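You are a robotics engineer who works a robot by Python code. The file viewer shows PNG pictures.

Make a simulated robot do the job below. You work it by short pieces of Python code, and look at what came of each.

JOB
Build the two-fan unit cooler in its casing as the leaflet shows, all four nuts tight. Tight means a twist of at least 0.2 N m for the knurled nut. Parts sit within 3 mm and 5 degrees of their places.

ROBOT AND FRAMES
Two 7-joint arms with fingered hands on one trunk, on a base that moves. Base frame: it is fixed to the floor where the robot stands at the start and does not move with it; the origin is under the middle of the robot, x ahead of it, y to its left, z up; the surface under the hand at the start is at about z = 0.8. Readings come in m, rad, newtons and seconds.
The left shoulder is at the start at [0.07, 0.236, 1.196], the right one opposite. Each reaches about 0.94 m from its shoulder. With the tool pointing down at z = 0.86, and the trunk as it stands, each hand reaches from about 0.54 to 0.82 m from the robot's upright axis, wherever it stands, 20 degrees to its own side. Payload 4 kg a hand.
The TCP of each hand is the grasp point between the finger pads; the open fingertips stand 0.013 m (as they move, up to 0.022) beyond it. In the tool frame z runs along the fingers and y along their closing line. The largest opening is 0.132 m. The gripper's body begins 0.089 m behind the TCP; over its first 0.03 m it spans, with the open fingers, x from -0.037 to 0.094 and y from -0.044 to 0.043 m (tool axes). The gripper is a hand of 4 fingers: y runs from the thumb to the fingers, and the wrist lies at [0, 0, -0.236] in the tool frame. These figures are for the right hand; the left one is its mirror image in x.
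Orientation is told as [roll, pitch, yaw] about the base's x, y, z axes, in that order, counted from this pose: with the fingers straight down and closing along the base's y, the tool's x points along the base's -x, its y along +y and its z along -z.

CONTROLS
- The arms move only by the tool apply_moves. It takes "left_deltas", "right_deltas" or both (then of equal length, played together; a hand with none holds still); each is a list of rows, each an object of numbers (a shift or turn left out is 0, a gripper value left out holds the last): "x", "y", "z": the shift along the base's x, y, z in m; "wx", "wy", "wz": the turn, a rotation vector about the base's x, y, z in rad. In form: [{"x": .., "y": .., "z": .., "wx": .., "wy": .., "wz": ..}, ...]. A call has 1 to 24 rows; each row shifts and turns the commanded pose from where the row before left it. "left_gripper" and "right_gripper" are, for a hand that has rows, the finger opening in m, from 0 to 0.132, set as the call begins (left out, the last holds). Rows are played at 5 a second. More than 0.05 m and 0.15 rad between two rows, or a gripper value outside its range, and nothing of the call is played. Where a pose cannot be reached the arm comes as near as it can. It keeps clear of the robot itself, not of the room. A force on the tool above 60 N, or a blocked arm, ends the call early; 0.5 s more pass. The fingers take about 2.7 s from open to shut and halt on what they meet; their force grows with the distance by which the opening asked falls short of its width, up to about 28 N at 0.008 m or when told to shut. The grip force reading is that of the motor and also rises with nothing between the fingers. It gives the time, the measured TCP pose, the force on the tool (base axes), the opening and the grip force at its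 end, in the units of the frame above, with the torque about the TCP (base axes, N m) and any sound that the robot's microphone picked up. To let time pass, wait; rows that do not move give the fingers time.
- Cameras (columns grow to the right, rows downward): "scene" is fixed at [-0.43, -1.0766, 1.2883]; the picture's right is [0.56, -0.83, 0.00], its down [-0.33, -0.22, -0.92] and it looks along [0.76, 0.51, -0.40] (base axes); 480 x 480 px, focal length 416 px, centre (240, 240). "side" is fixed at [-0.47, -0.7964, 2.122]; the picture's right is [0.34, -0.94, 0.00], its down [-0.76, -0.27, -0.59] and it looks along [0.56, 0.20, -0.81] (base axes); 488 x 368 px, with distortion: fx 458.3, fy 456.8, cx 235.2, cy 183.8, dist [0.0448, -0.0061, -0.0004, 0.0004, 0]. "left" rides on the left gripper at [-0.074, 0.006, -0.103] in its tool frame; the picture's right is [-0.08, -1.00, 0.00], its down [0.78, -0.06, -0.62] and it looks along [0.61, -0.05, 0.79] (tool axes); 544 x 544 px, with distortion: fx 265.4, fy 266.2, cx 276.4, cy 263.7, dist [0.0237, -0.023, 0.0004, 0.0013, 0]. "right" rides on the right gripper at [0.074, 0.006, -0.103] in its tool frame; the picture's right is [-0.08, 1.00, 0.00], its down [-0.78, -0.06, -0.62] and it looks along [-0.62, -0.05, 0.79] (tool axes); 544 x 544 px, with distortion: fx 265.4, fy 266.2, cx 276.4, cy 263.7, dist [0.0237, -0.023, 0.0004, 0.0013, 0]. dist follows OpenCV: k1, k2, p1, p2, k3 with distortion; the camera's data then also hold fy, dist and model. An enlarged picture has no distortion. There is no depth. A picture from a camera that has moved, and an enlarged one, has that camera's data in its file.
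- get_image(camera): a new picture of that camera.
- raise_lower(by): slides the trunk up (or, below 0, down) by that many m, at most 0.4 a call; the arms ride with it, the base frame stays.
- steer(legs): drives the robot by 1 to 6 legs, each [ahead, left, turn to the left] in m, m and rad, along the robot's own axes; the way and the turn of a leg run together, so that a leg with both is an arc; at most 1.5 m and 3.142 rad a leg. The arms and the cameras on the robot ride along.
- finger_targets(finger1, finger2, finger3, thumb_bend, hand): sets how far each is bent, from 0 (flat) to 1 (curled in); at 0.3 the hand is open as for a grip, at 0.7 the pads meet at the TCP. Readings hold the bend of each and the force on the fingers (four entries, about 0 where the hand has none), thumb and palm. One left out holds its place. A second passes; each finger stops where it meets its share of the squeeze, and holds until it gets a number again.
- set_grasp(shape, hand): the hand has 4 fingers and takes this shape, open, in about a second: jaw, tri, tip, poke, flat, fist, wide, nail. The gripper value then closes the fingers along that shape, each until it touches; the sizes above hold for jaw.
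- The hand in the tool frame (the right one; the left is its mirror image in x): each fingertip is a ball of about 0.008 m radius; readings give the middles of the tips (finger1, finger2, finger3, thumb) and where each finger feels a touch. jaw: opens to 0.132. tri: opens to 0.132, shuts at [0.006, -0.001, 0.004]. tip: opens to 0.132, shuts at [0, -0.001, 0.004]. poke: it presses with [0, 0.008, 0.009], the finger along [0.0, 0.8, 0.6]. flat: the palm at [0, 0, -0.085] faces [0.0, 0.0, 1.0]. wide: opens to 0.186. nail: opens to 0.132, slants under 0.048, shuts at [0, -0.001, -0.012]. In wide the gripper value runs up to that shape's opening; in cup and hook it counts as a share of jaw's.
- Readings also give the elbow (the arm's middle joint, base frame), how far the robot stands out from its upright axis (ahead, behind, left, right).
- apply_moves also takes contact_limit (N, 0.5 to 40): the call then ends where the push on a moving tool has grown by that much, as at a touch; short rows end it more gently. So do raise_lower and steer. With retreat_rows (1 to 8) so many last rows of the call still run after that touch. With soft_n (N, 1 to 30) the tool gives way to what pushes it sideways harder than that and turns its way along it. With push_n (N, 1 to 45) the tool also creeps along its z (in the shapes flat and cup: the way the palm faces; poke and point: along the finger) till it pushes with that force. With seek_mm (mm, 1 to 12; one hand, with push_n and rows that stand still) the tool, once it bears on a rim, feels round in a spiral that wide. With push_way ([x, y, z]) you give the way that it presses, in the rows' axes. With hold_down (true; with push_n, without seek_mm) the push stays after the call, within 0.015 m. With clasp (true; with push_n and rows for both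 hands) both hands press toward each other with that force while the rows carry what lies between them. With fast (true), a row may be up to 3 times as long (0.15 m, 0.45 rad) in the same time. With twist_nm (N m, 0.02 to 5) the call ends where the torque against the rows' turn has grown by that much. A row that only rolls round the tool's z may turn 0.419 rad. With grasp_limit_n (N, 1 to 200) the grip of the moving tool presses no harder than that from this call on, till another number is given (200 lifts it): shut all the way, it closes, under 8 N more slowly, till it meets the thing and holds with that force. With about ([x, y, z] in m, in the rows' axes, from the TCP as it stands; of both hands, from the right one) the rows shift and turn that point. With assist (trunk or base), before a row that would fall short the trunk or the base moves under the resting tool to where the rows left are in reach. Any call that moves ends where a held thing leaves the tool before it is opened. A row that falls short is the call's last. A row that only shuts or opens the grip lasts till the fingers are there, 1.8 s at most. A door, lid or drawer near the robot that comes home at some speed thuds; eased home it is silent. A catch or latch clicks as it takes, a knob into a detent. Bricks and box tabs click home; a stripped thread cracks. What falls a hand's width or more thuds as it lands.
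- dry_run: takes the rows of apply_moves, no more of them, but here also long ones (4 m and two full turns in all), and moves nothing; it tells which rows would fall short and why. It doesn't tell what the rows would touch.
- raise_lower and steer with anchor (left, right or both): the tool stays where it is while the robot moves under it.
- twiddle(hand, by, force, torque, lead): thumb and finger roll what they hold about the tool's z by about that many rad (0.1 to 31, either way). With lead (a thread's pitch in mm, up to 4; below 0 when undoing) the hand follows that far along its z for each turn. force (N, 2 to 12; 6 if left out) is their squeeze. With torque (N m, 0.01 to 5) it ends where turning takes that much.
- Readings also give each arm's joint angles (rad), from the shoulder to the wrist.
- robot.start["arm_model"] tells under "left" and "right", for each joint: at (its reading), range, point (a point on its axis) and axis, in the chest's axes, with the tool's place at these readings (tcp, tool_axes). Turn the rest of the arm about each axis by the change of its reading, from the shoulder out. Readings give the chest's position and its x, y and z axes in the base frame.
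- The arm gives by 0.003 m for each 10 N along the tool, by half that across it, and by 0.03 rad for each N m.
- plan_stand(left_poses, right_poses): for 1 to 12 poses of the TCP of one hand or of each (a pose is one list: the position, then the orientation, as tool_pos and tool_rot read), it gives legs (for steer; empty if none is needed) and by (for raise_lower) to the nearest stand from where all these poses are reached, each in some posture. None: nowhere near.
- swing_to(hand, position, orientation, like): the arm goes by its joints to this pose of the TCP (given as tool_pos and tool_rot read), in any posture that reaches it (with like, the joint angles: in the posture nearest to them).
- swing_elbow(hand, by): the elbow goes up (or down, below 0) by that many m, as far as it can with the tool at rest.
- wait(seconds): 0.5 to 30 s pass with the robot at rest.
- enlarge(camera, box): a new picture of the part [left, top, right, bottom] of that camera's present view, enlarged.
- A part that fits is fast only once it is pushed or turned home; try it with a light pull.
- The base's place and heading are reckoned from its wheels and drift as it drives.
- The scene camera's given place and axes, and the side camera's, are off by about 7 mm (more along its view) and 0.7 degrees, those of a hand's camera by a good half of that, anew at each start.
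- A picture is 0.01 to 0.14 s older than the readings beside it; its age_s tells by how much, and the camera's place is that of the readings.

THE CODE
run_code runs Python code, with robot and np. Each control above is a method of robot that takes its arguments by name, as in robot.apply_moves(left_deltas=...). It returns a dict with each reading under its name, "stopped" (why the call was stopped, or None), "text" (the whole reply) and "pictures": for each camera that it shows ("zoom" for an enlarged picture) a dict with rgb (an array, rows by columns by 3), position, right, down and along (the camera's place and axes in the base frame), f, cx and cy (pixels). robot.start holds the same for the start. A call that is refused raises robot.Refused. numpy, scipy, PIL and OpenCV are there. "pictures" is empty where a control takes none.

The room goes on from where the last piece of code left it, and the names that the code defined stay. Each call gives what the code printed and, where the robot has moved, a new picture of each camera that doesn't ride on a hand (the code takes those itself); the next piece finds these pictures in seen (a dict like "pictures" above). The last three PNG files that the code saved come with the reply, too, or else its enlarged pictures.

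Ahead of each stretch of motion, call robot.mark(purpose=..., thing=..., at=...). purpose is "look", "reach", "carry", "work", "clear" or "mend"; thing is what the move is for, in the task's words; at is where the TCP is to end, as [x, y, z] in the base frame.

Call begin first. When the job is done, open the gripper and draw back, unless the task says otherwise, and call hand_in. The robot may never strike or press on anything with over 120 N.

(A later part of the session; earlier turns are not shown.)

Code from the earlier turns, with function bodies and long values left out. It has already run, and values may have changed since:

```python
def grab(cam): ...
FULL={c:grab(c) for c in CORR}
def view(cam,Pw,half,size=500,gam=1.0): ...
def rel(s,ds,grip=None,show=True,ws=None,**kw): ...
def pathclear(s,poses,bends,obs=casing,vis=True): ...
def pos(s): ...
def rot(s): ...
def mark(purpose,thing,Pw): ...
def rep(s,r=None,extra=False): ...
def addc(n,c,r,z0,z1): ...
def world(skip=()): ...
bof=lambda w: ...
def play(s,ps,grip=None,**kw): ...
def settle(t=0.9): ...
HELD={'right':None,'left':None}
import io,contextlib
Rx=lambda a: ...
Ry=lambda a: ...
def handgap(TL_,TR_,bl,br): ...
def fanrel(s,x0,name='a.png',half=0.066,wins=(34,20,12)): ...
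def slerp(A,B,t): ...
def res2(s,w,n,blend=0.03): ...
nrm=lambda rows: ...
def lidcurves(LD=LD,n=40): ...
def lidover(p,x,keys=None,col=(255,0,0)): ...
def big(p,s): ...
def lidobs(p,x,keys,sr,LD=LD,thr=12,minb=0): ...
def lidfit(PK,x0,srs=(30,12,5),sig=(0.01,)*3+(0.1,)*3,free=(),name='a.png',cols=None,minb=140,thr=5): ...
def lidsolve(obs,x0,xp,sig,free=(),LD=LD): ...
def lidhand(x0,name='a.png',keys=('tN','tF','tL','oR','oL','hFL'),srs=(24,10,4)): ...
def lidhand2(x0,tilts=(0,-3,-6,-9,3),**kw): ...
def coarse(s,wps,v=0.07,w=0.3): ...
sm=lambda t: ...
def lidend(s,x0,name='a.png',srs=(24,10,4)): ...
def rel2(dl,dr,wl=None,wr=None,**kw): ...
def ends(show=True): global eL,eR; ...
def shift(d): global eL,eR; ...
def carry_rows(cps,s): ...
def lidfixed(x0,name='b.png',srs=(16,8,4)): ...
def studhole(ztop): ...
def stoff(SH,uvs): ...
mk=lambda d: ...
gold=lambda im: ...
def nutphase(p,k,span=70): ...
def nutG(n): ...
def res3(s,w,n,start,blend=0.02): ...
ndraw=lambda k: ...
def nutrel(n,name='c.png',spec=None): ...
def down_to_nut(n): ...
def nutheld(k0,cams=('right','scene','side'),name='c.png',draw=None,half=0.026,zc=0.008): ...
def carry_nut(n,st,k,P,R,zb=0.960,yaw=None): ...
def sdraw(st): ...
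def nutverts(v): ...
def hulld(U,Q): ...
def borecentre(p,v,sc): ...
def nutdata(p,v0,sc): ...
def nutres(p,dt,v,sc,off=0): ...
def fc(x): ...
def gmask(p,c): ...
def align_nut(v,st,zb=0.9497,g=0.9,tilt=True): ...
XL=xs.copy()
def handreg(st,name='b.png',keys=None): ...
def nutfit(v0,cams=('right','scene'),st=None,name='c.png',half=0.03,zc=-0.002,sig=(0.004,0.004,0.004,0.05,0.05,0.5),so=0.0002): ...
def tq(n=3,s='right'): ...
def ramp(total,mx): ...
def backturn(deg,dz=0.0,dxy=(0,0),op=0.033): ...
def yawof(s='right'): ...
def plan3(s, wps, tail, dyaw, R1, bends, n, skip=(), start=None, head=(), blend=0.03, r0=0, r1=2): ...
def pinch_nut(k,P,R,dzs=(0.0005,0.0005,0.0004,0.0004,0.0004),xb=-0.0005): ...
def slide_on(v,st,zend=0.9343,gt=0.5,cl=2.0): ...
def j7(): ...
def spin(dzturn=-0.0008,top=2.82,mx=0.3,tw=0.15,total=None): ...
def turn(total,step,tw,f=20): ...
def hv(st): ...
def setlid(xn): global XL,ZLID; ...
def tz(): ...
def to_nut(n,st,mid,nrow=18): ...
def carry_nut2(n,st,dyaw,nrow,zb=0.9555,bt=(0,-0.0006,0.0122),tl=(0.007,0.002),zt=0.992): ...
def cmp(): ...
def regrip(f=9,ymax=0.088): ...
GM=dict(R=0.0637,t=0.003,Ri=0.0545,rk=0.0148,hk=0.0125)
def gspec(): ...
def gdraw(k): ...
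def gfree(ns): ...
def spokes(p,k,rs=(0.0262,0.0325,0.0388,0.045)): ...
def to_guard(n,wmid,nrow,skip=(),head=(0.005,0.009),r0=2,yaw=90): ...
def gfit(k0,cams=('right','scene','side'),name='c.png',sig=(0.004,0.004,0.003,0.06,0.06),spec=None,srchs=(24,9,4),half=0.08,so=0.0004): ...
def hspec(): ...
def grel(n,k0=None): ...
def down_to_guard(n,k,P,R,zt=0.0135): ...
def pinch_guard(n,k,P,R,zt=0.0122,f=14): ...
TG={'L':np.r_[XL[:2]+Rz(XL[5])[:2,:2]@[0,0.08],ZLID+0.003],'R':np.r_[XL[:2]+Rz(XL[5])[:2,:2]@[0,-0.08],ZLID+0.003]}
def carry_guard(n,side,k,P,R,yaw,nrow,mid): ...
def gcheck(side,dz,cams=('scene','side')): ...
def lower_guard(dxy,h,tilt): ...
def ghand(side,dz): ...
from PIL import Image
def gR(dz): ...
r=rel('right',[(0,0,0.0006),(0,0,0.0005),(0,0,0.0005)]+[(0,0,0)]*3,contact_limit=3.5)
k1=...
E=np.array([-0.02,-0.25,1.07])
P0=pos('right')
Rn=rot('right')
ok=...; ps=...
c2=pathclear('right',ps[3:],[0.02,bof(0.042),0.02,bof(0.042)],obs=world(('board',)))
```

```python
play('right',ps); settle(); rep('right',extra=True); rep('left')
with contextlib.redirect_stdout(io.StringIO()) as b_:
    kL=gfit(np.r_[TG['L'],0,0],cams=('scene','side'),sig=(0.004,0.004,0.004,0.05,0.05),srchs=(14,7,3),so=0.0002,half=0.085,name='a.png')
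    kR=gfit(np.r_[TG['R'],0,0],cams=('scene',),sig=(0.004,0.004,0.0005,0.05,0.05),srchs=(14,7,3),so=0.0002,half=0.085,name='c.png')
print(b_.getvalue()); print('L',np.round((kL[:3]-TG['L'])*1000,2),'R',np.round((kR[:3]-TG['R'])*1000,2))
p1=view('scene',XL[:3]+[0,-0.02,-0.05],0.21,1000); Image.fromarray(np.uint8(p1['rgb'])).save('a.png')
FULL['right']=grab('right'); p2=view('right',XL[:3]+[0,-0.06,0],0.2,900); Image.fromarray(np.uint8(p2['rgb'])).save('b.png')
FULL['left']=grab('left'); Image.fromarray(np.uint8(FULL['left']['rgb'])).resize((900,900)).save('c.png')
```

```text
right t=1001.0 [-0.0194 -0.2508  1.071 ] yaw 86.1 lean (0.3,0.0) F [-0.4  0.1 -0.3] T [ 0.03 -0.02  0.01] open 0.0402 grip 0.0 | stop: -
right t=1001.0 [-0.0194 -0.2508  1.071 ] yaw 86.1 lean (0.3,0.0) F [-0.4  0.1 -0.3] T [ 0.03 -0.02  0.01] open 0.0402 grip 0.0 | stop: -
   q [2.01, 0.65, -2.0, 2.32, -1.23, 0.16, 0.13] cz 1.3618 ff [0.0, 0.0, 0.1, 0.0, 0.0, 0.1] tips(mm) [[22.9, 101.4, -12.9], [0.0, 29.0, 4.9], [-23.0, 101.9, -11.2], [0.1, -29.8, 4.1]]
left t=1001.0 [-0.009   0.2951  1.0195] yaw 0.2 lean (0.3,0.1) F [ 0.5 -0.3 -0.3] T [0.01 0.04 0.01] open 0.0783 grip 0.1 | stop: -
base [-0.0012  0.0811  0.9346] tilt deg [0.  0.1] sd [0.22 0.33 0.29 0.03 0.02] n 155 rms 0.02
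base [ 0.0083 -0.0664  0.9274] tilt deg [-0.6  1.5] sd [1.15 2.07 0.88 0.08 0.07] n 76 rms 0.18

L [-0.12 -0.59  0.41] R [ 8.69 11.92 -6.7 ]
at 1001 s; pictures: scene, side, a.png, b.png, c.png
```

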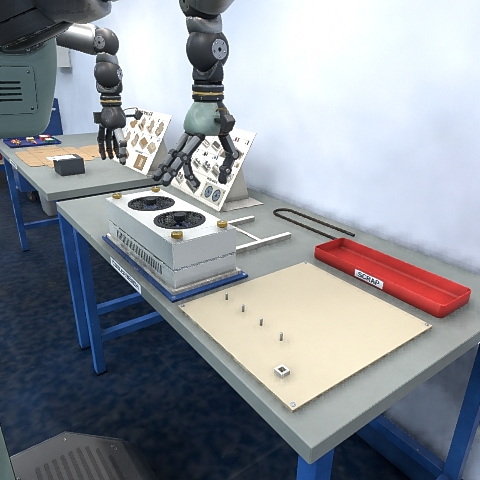

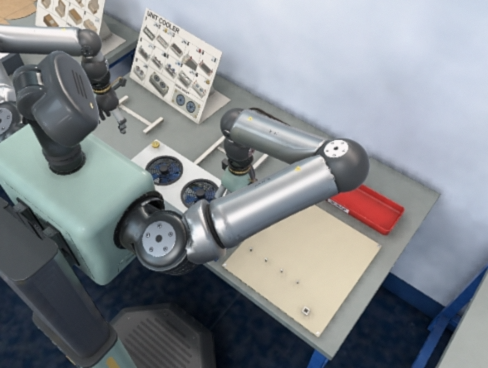

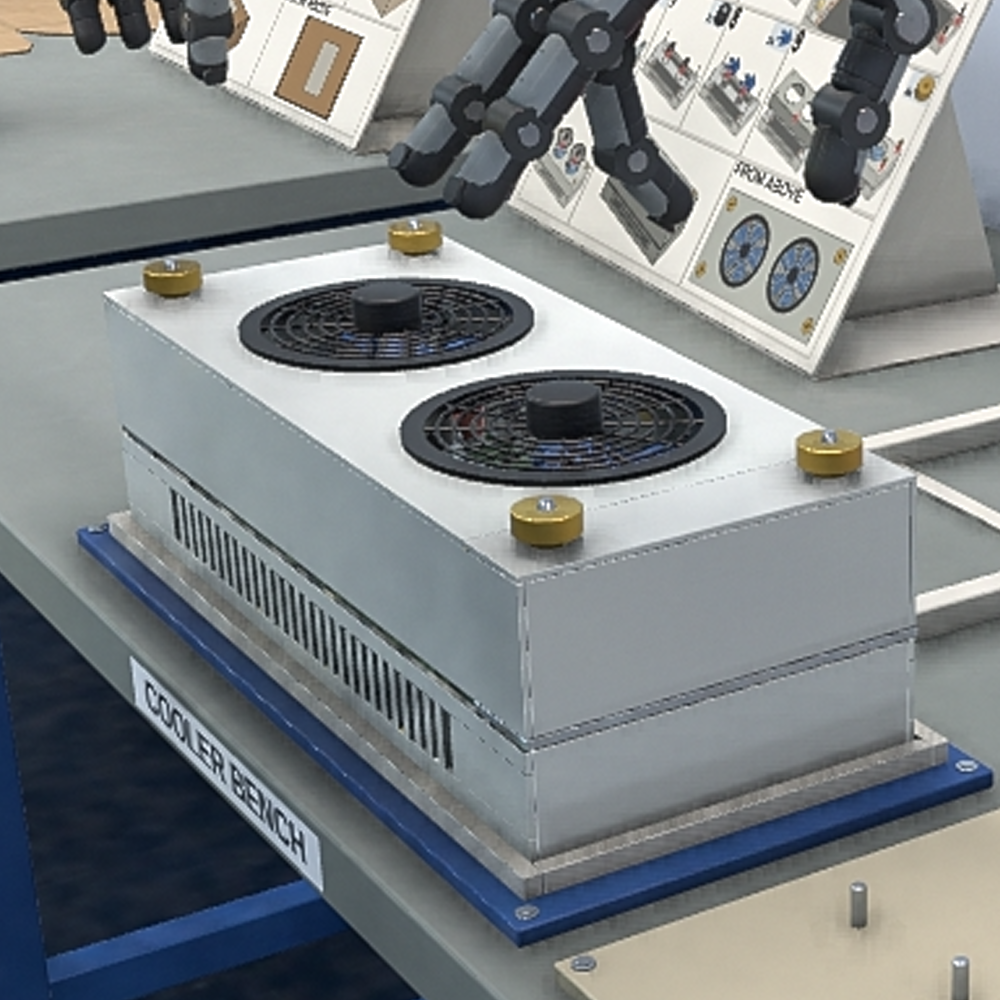

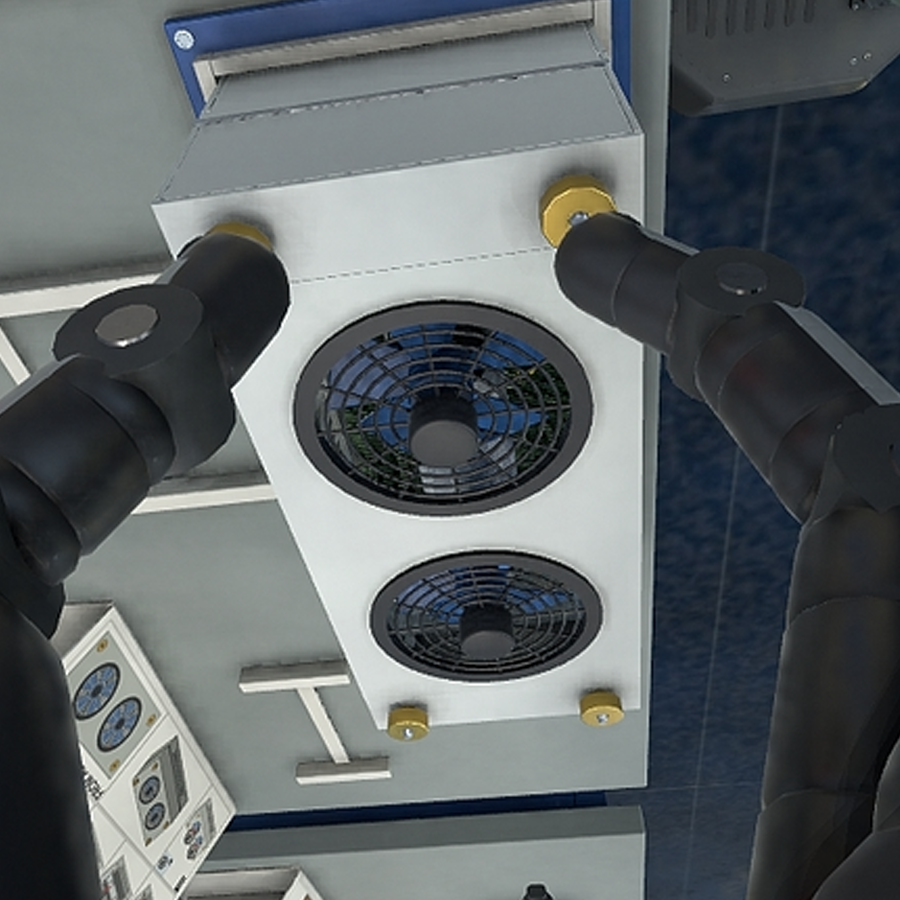

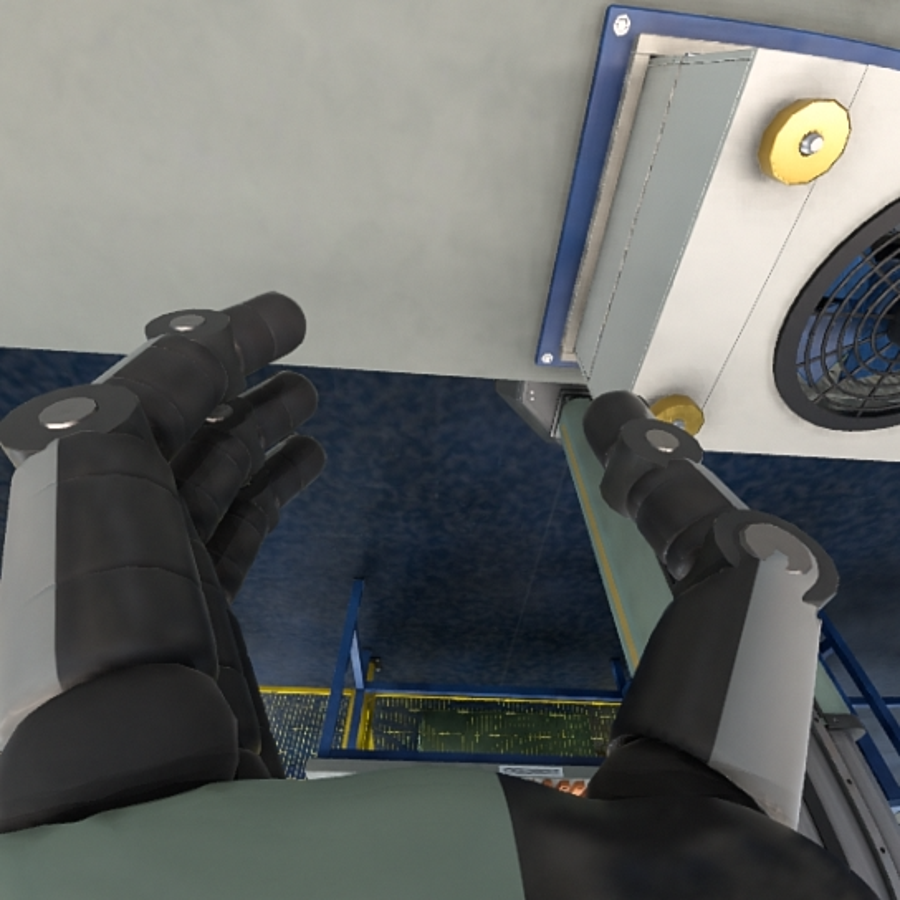

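```python
oh=handreg(TG['R']-[0,0,0.003],keys=['tN','tF','tR','tL'],name='b.png')
for sd_ in 'RL':
    kh=gfit(np.r_[TG[sd_]+oh,0,0],cams=('right',),spec=[('c',0,GM['R'],-1,178,121)],sig=(0.004,0.004,0.004,0.05,0.05),so=1e-5,srchs=(8,5,3),name='a.png'); print(sd_,'hand cam',np.round((kh[:3]-oh-TG[sd_])*1000,2))
kR=gfit(np.r_[TG['R'],0,0],cams=('scene','side'),sig=(0.004,0.004,0.004,0.05,0.05),srchs=(7,4,3),so=0.0002,half=0.085,name='c.png'); print('R fixed',np.round((kR[:3]-TG['R'])*1000,2))
x=lidfixed(XL,name='a.png'); print(np.round((x-XL)*1000,2))
```

```text
hand offset [ 0.44 -0.46 -0.92] [-0.24  0.02  0.2 ] sd [0.07 0.15 0.15] [0.04 0.12 0.03] n 96 inl 93 med 0.10 {}
base [-0.0006 -0.0802  0.934 ] tilt deg [-0.2 -0.9] sd [0.03 0.12 0.12 0.05 0.05] n 121 rms 0.02
R hand cam [-0.61 -1.46  0.77]
base [-0.0013  0.0775  0.9342] tilt deg [-0.1 -1. ] sd [0.04 0.25 0.15 0.04 0.04] n 121 rms 0.13
L hand cam [-0.65 -3.72  0.95]
base [-0.0007 -0.0791  0.9347] tilt deg [0. 0.] sd [0.24 0.34 0.34 0.03 0.03] n 131 rms 0.03
R fixed [-0.36 -0.83  0.56]
lid [0.0004 0.0006 0.9301] rot [ 0.38 -0.23  0.69] sd [0.1  0.19 0.09] [0.02 0.03 0.03] n 197 inl 166 med 0.19 {}
[ 1.18 -1.11 -1.07  6.92 -2.58  7.32]
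at 1001 s; pictures: b.png, c.png, a.png
```

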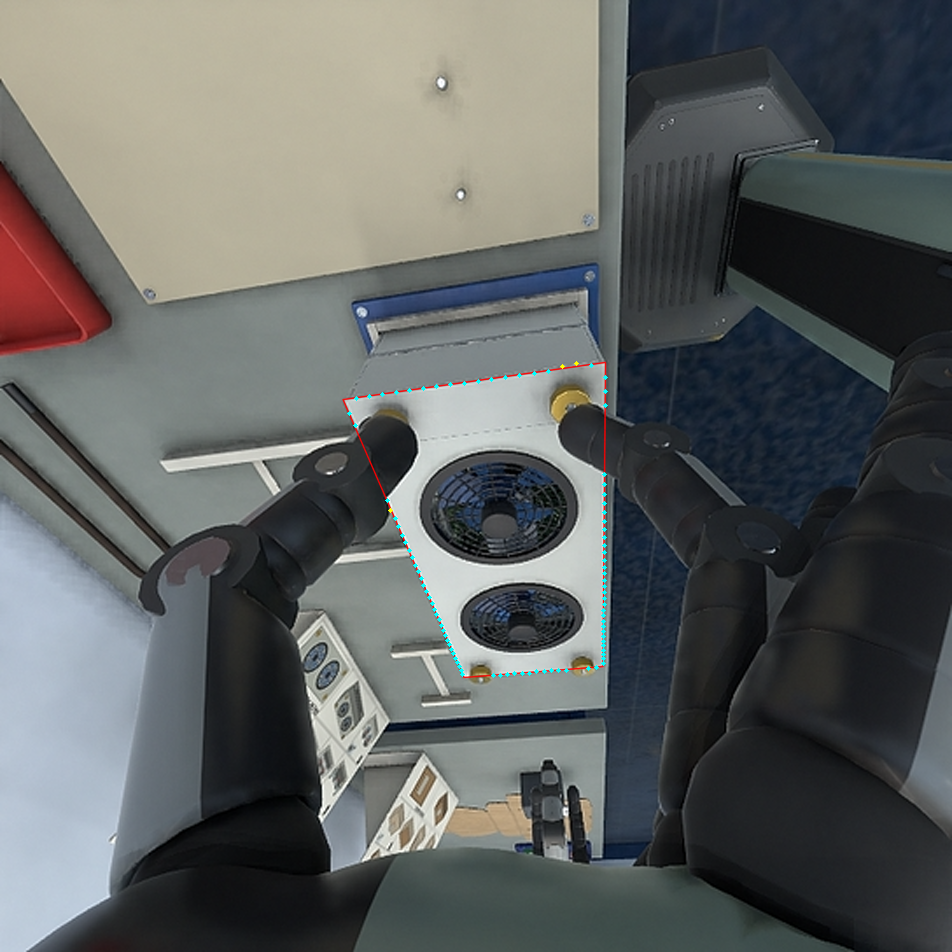

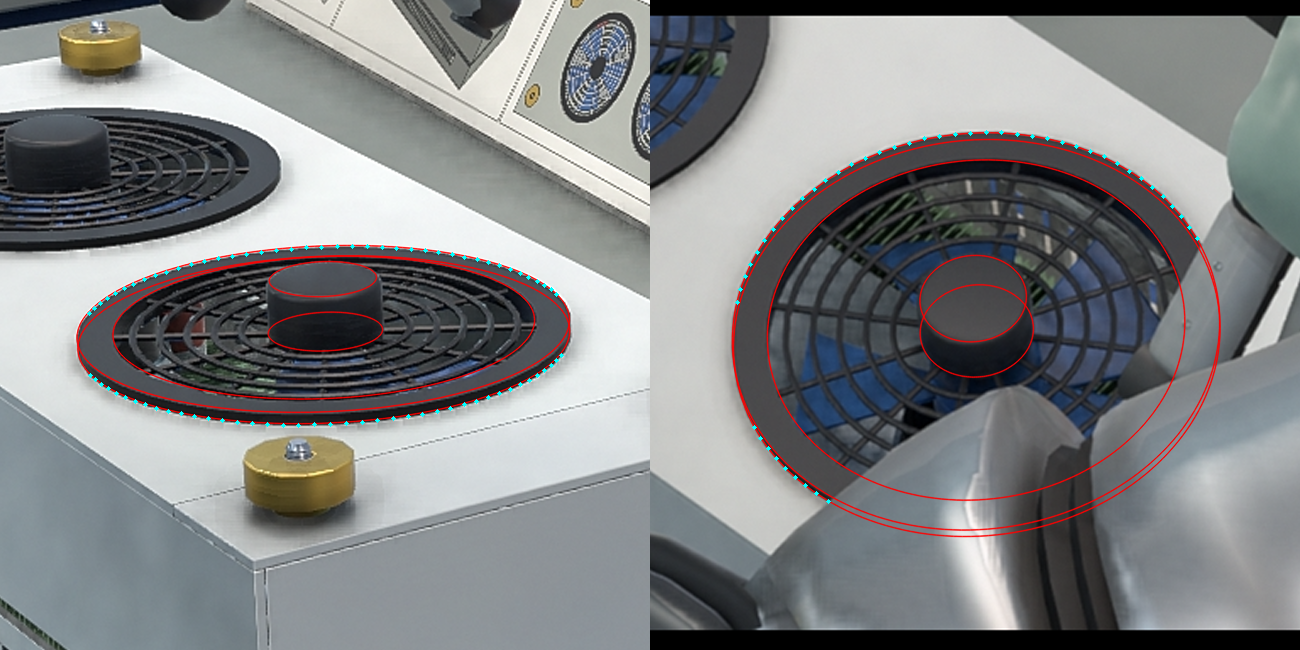

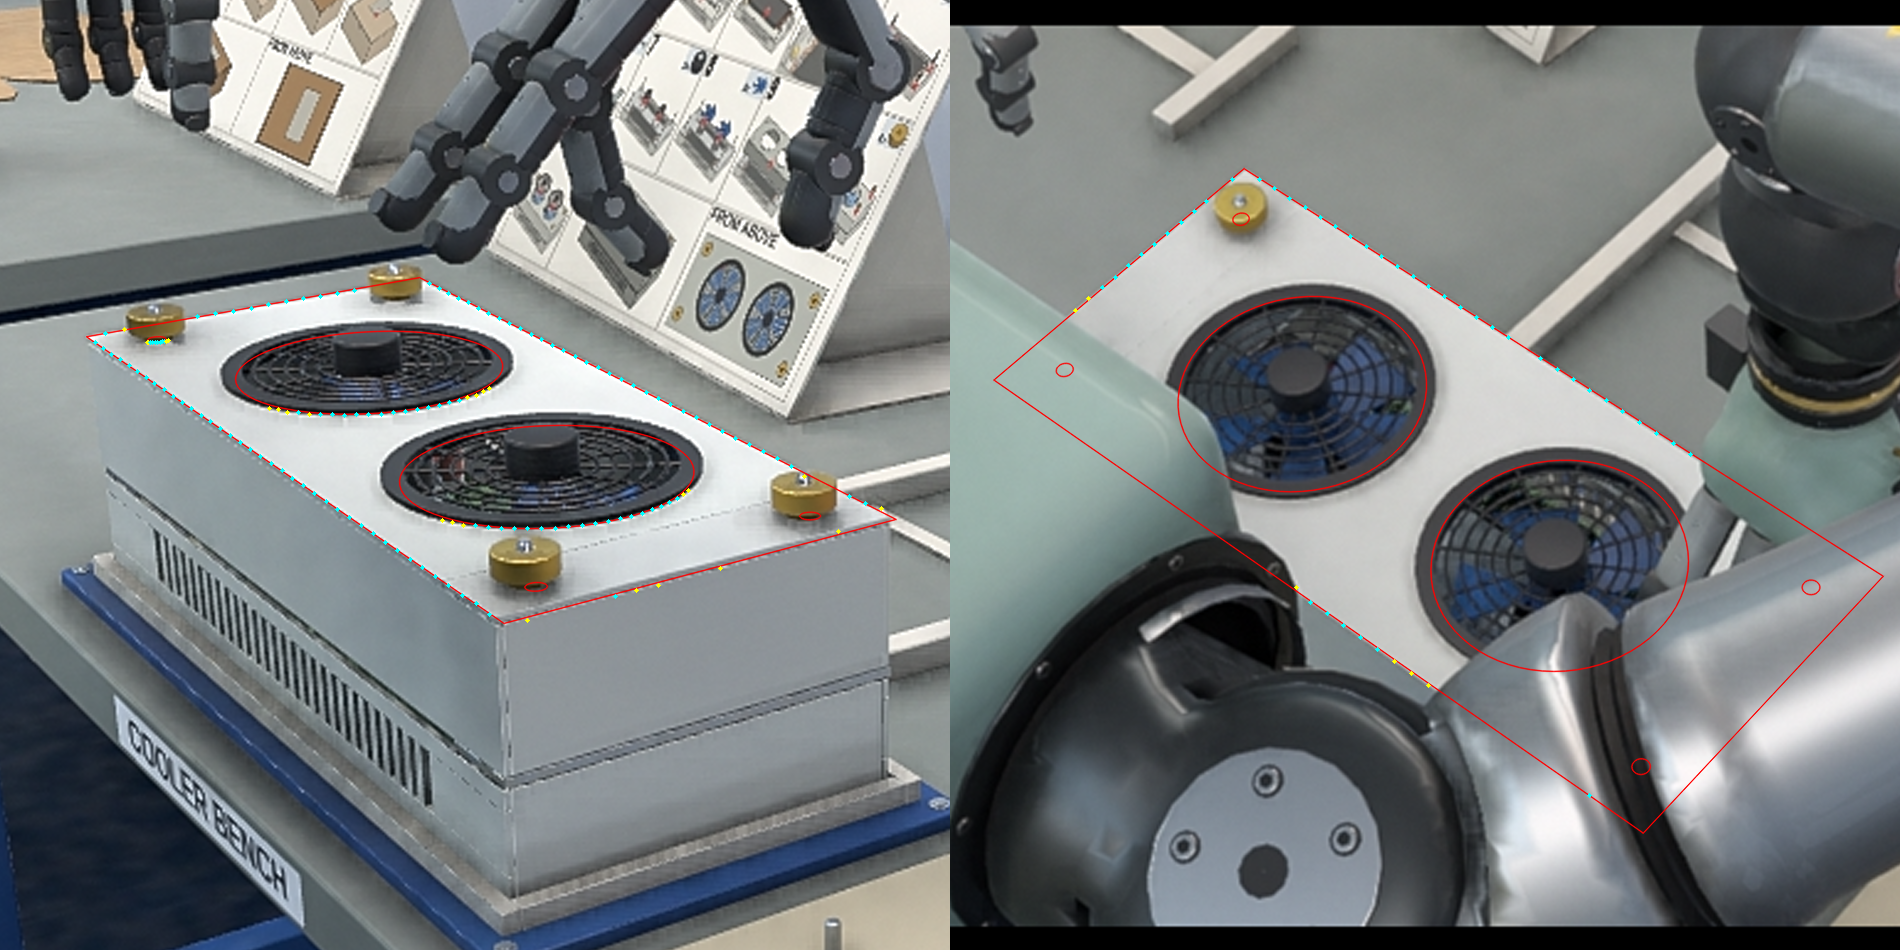

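```python
p1=view('scene',XL[:3]+[0,-0.02,-0.02],0.2,950); p2=view('side',XL[:3],0.22,950)
x=lidfit([(p1,['tN','tF','tR','tL']),(p2,['tN','tF','tL'])],XL,srs=(6,4,3),name='a.png',minb=150); print(np.round((x-XL)*1000,2))
z=robot.enlarge(camera='side',box=[125,0,230,105])['pictures']['zoom']['rgb']; Image.fromarray(np.uint8(z)).resize((1100,1100),Image.LANCZOS).save('b.png')
z=robot.enlarge(camera='scene',box=[255,185,480,330])['pictures']['zoom']['rgb']; Image.fromarray(np.uint8(z)).save('c.png')
```

```text
lid [-0.0004  0.0015  0.9309] rot [ 0.04 -0.14  0.29] sd [0.09 0.14 0.09] [0.02 0.03 0.03] n 147 inl 146 med 0.08 {}
[ 0.35 -0.22 -0.22  0.98 -1.07  0.34]
at 1001 s; pictures: a.png, b.png, c.png
```

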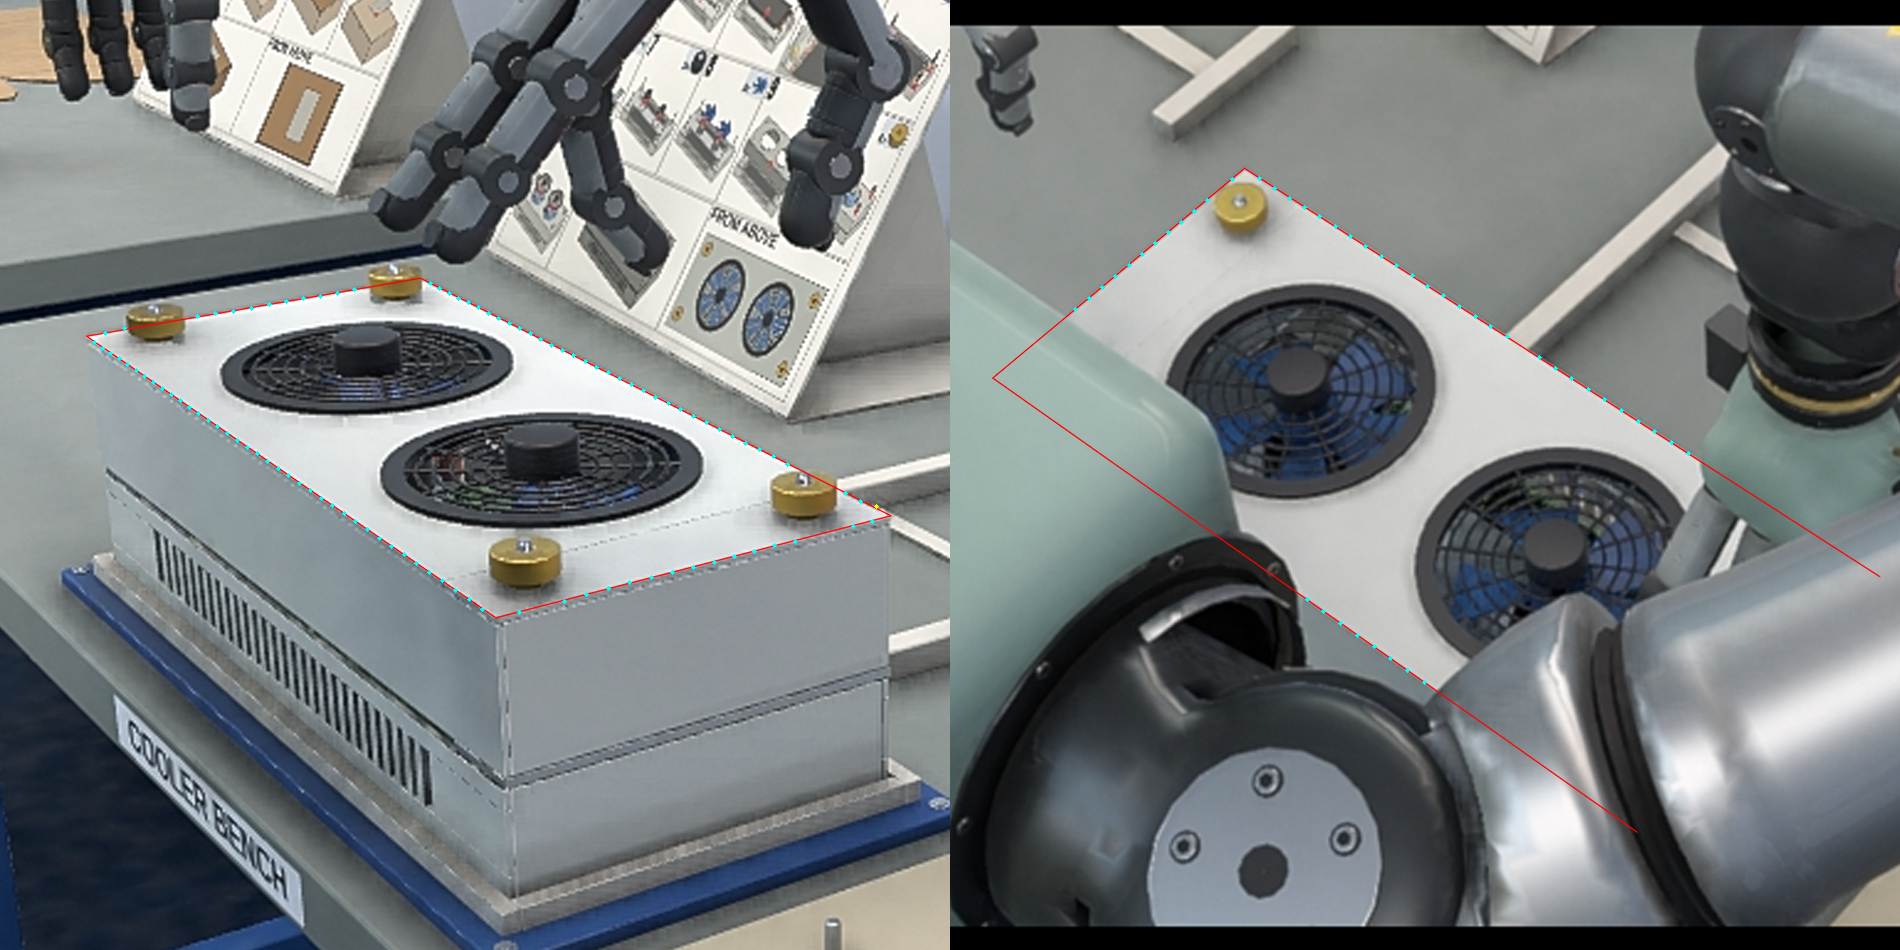

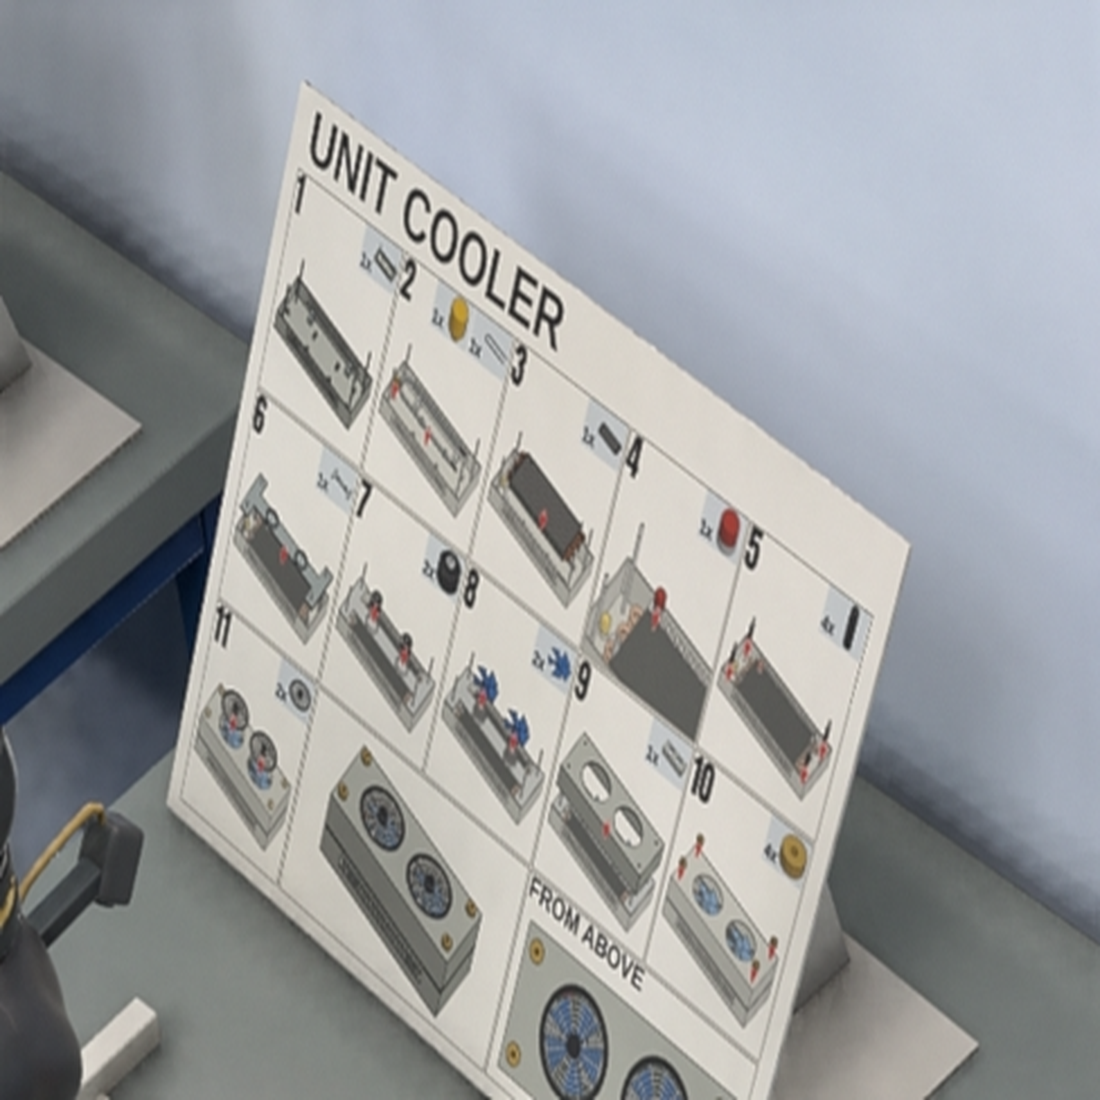

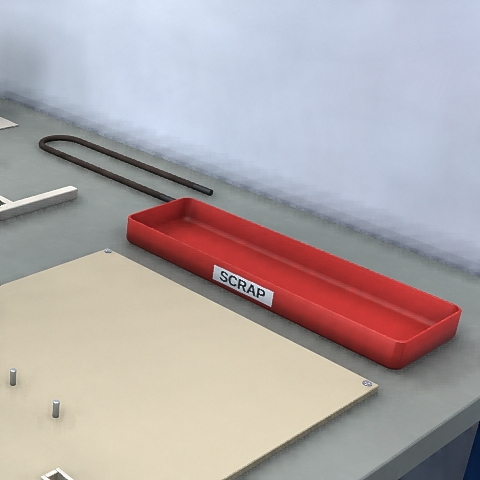

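Request:
hand_in()

```text
Handed in.
```

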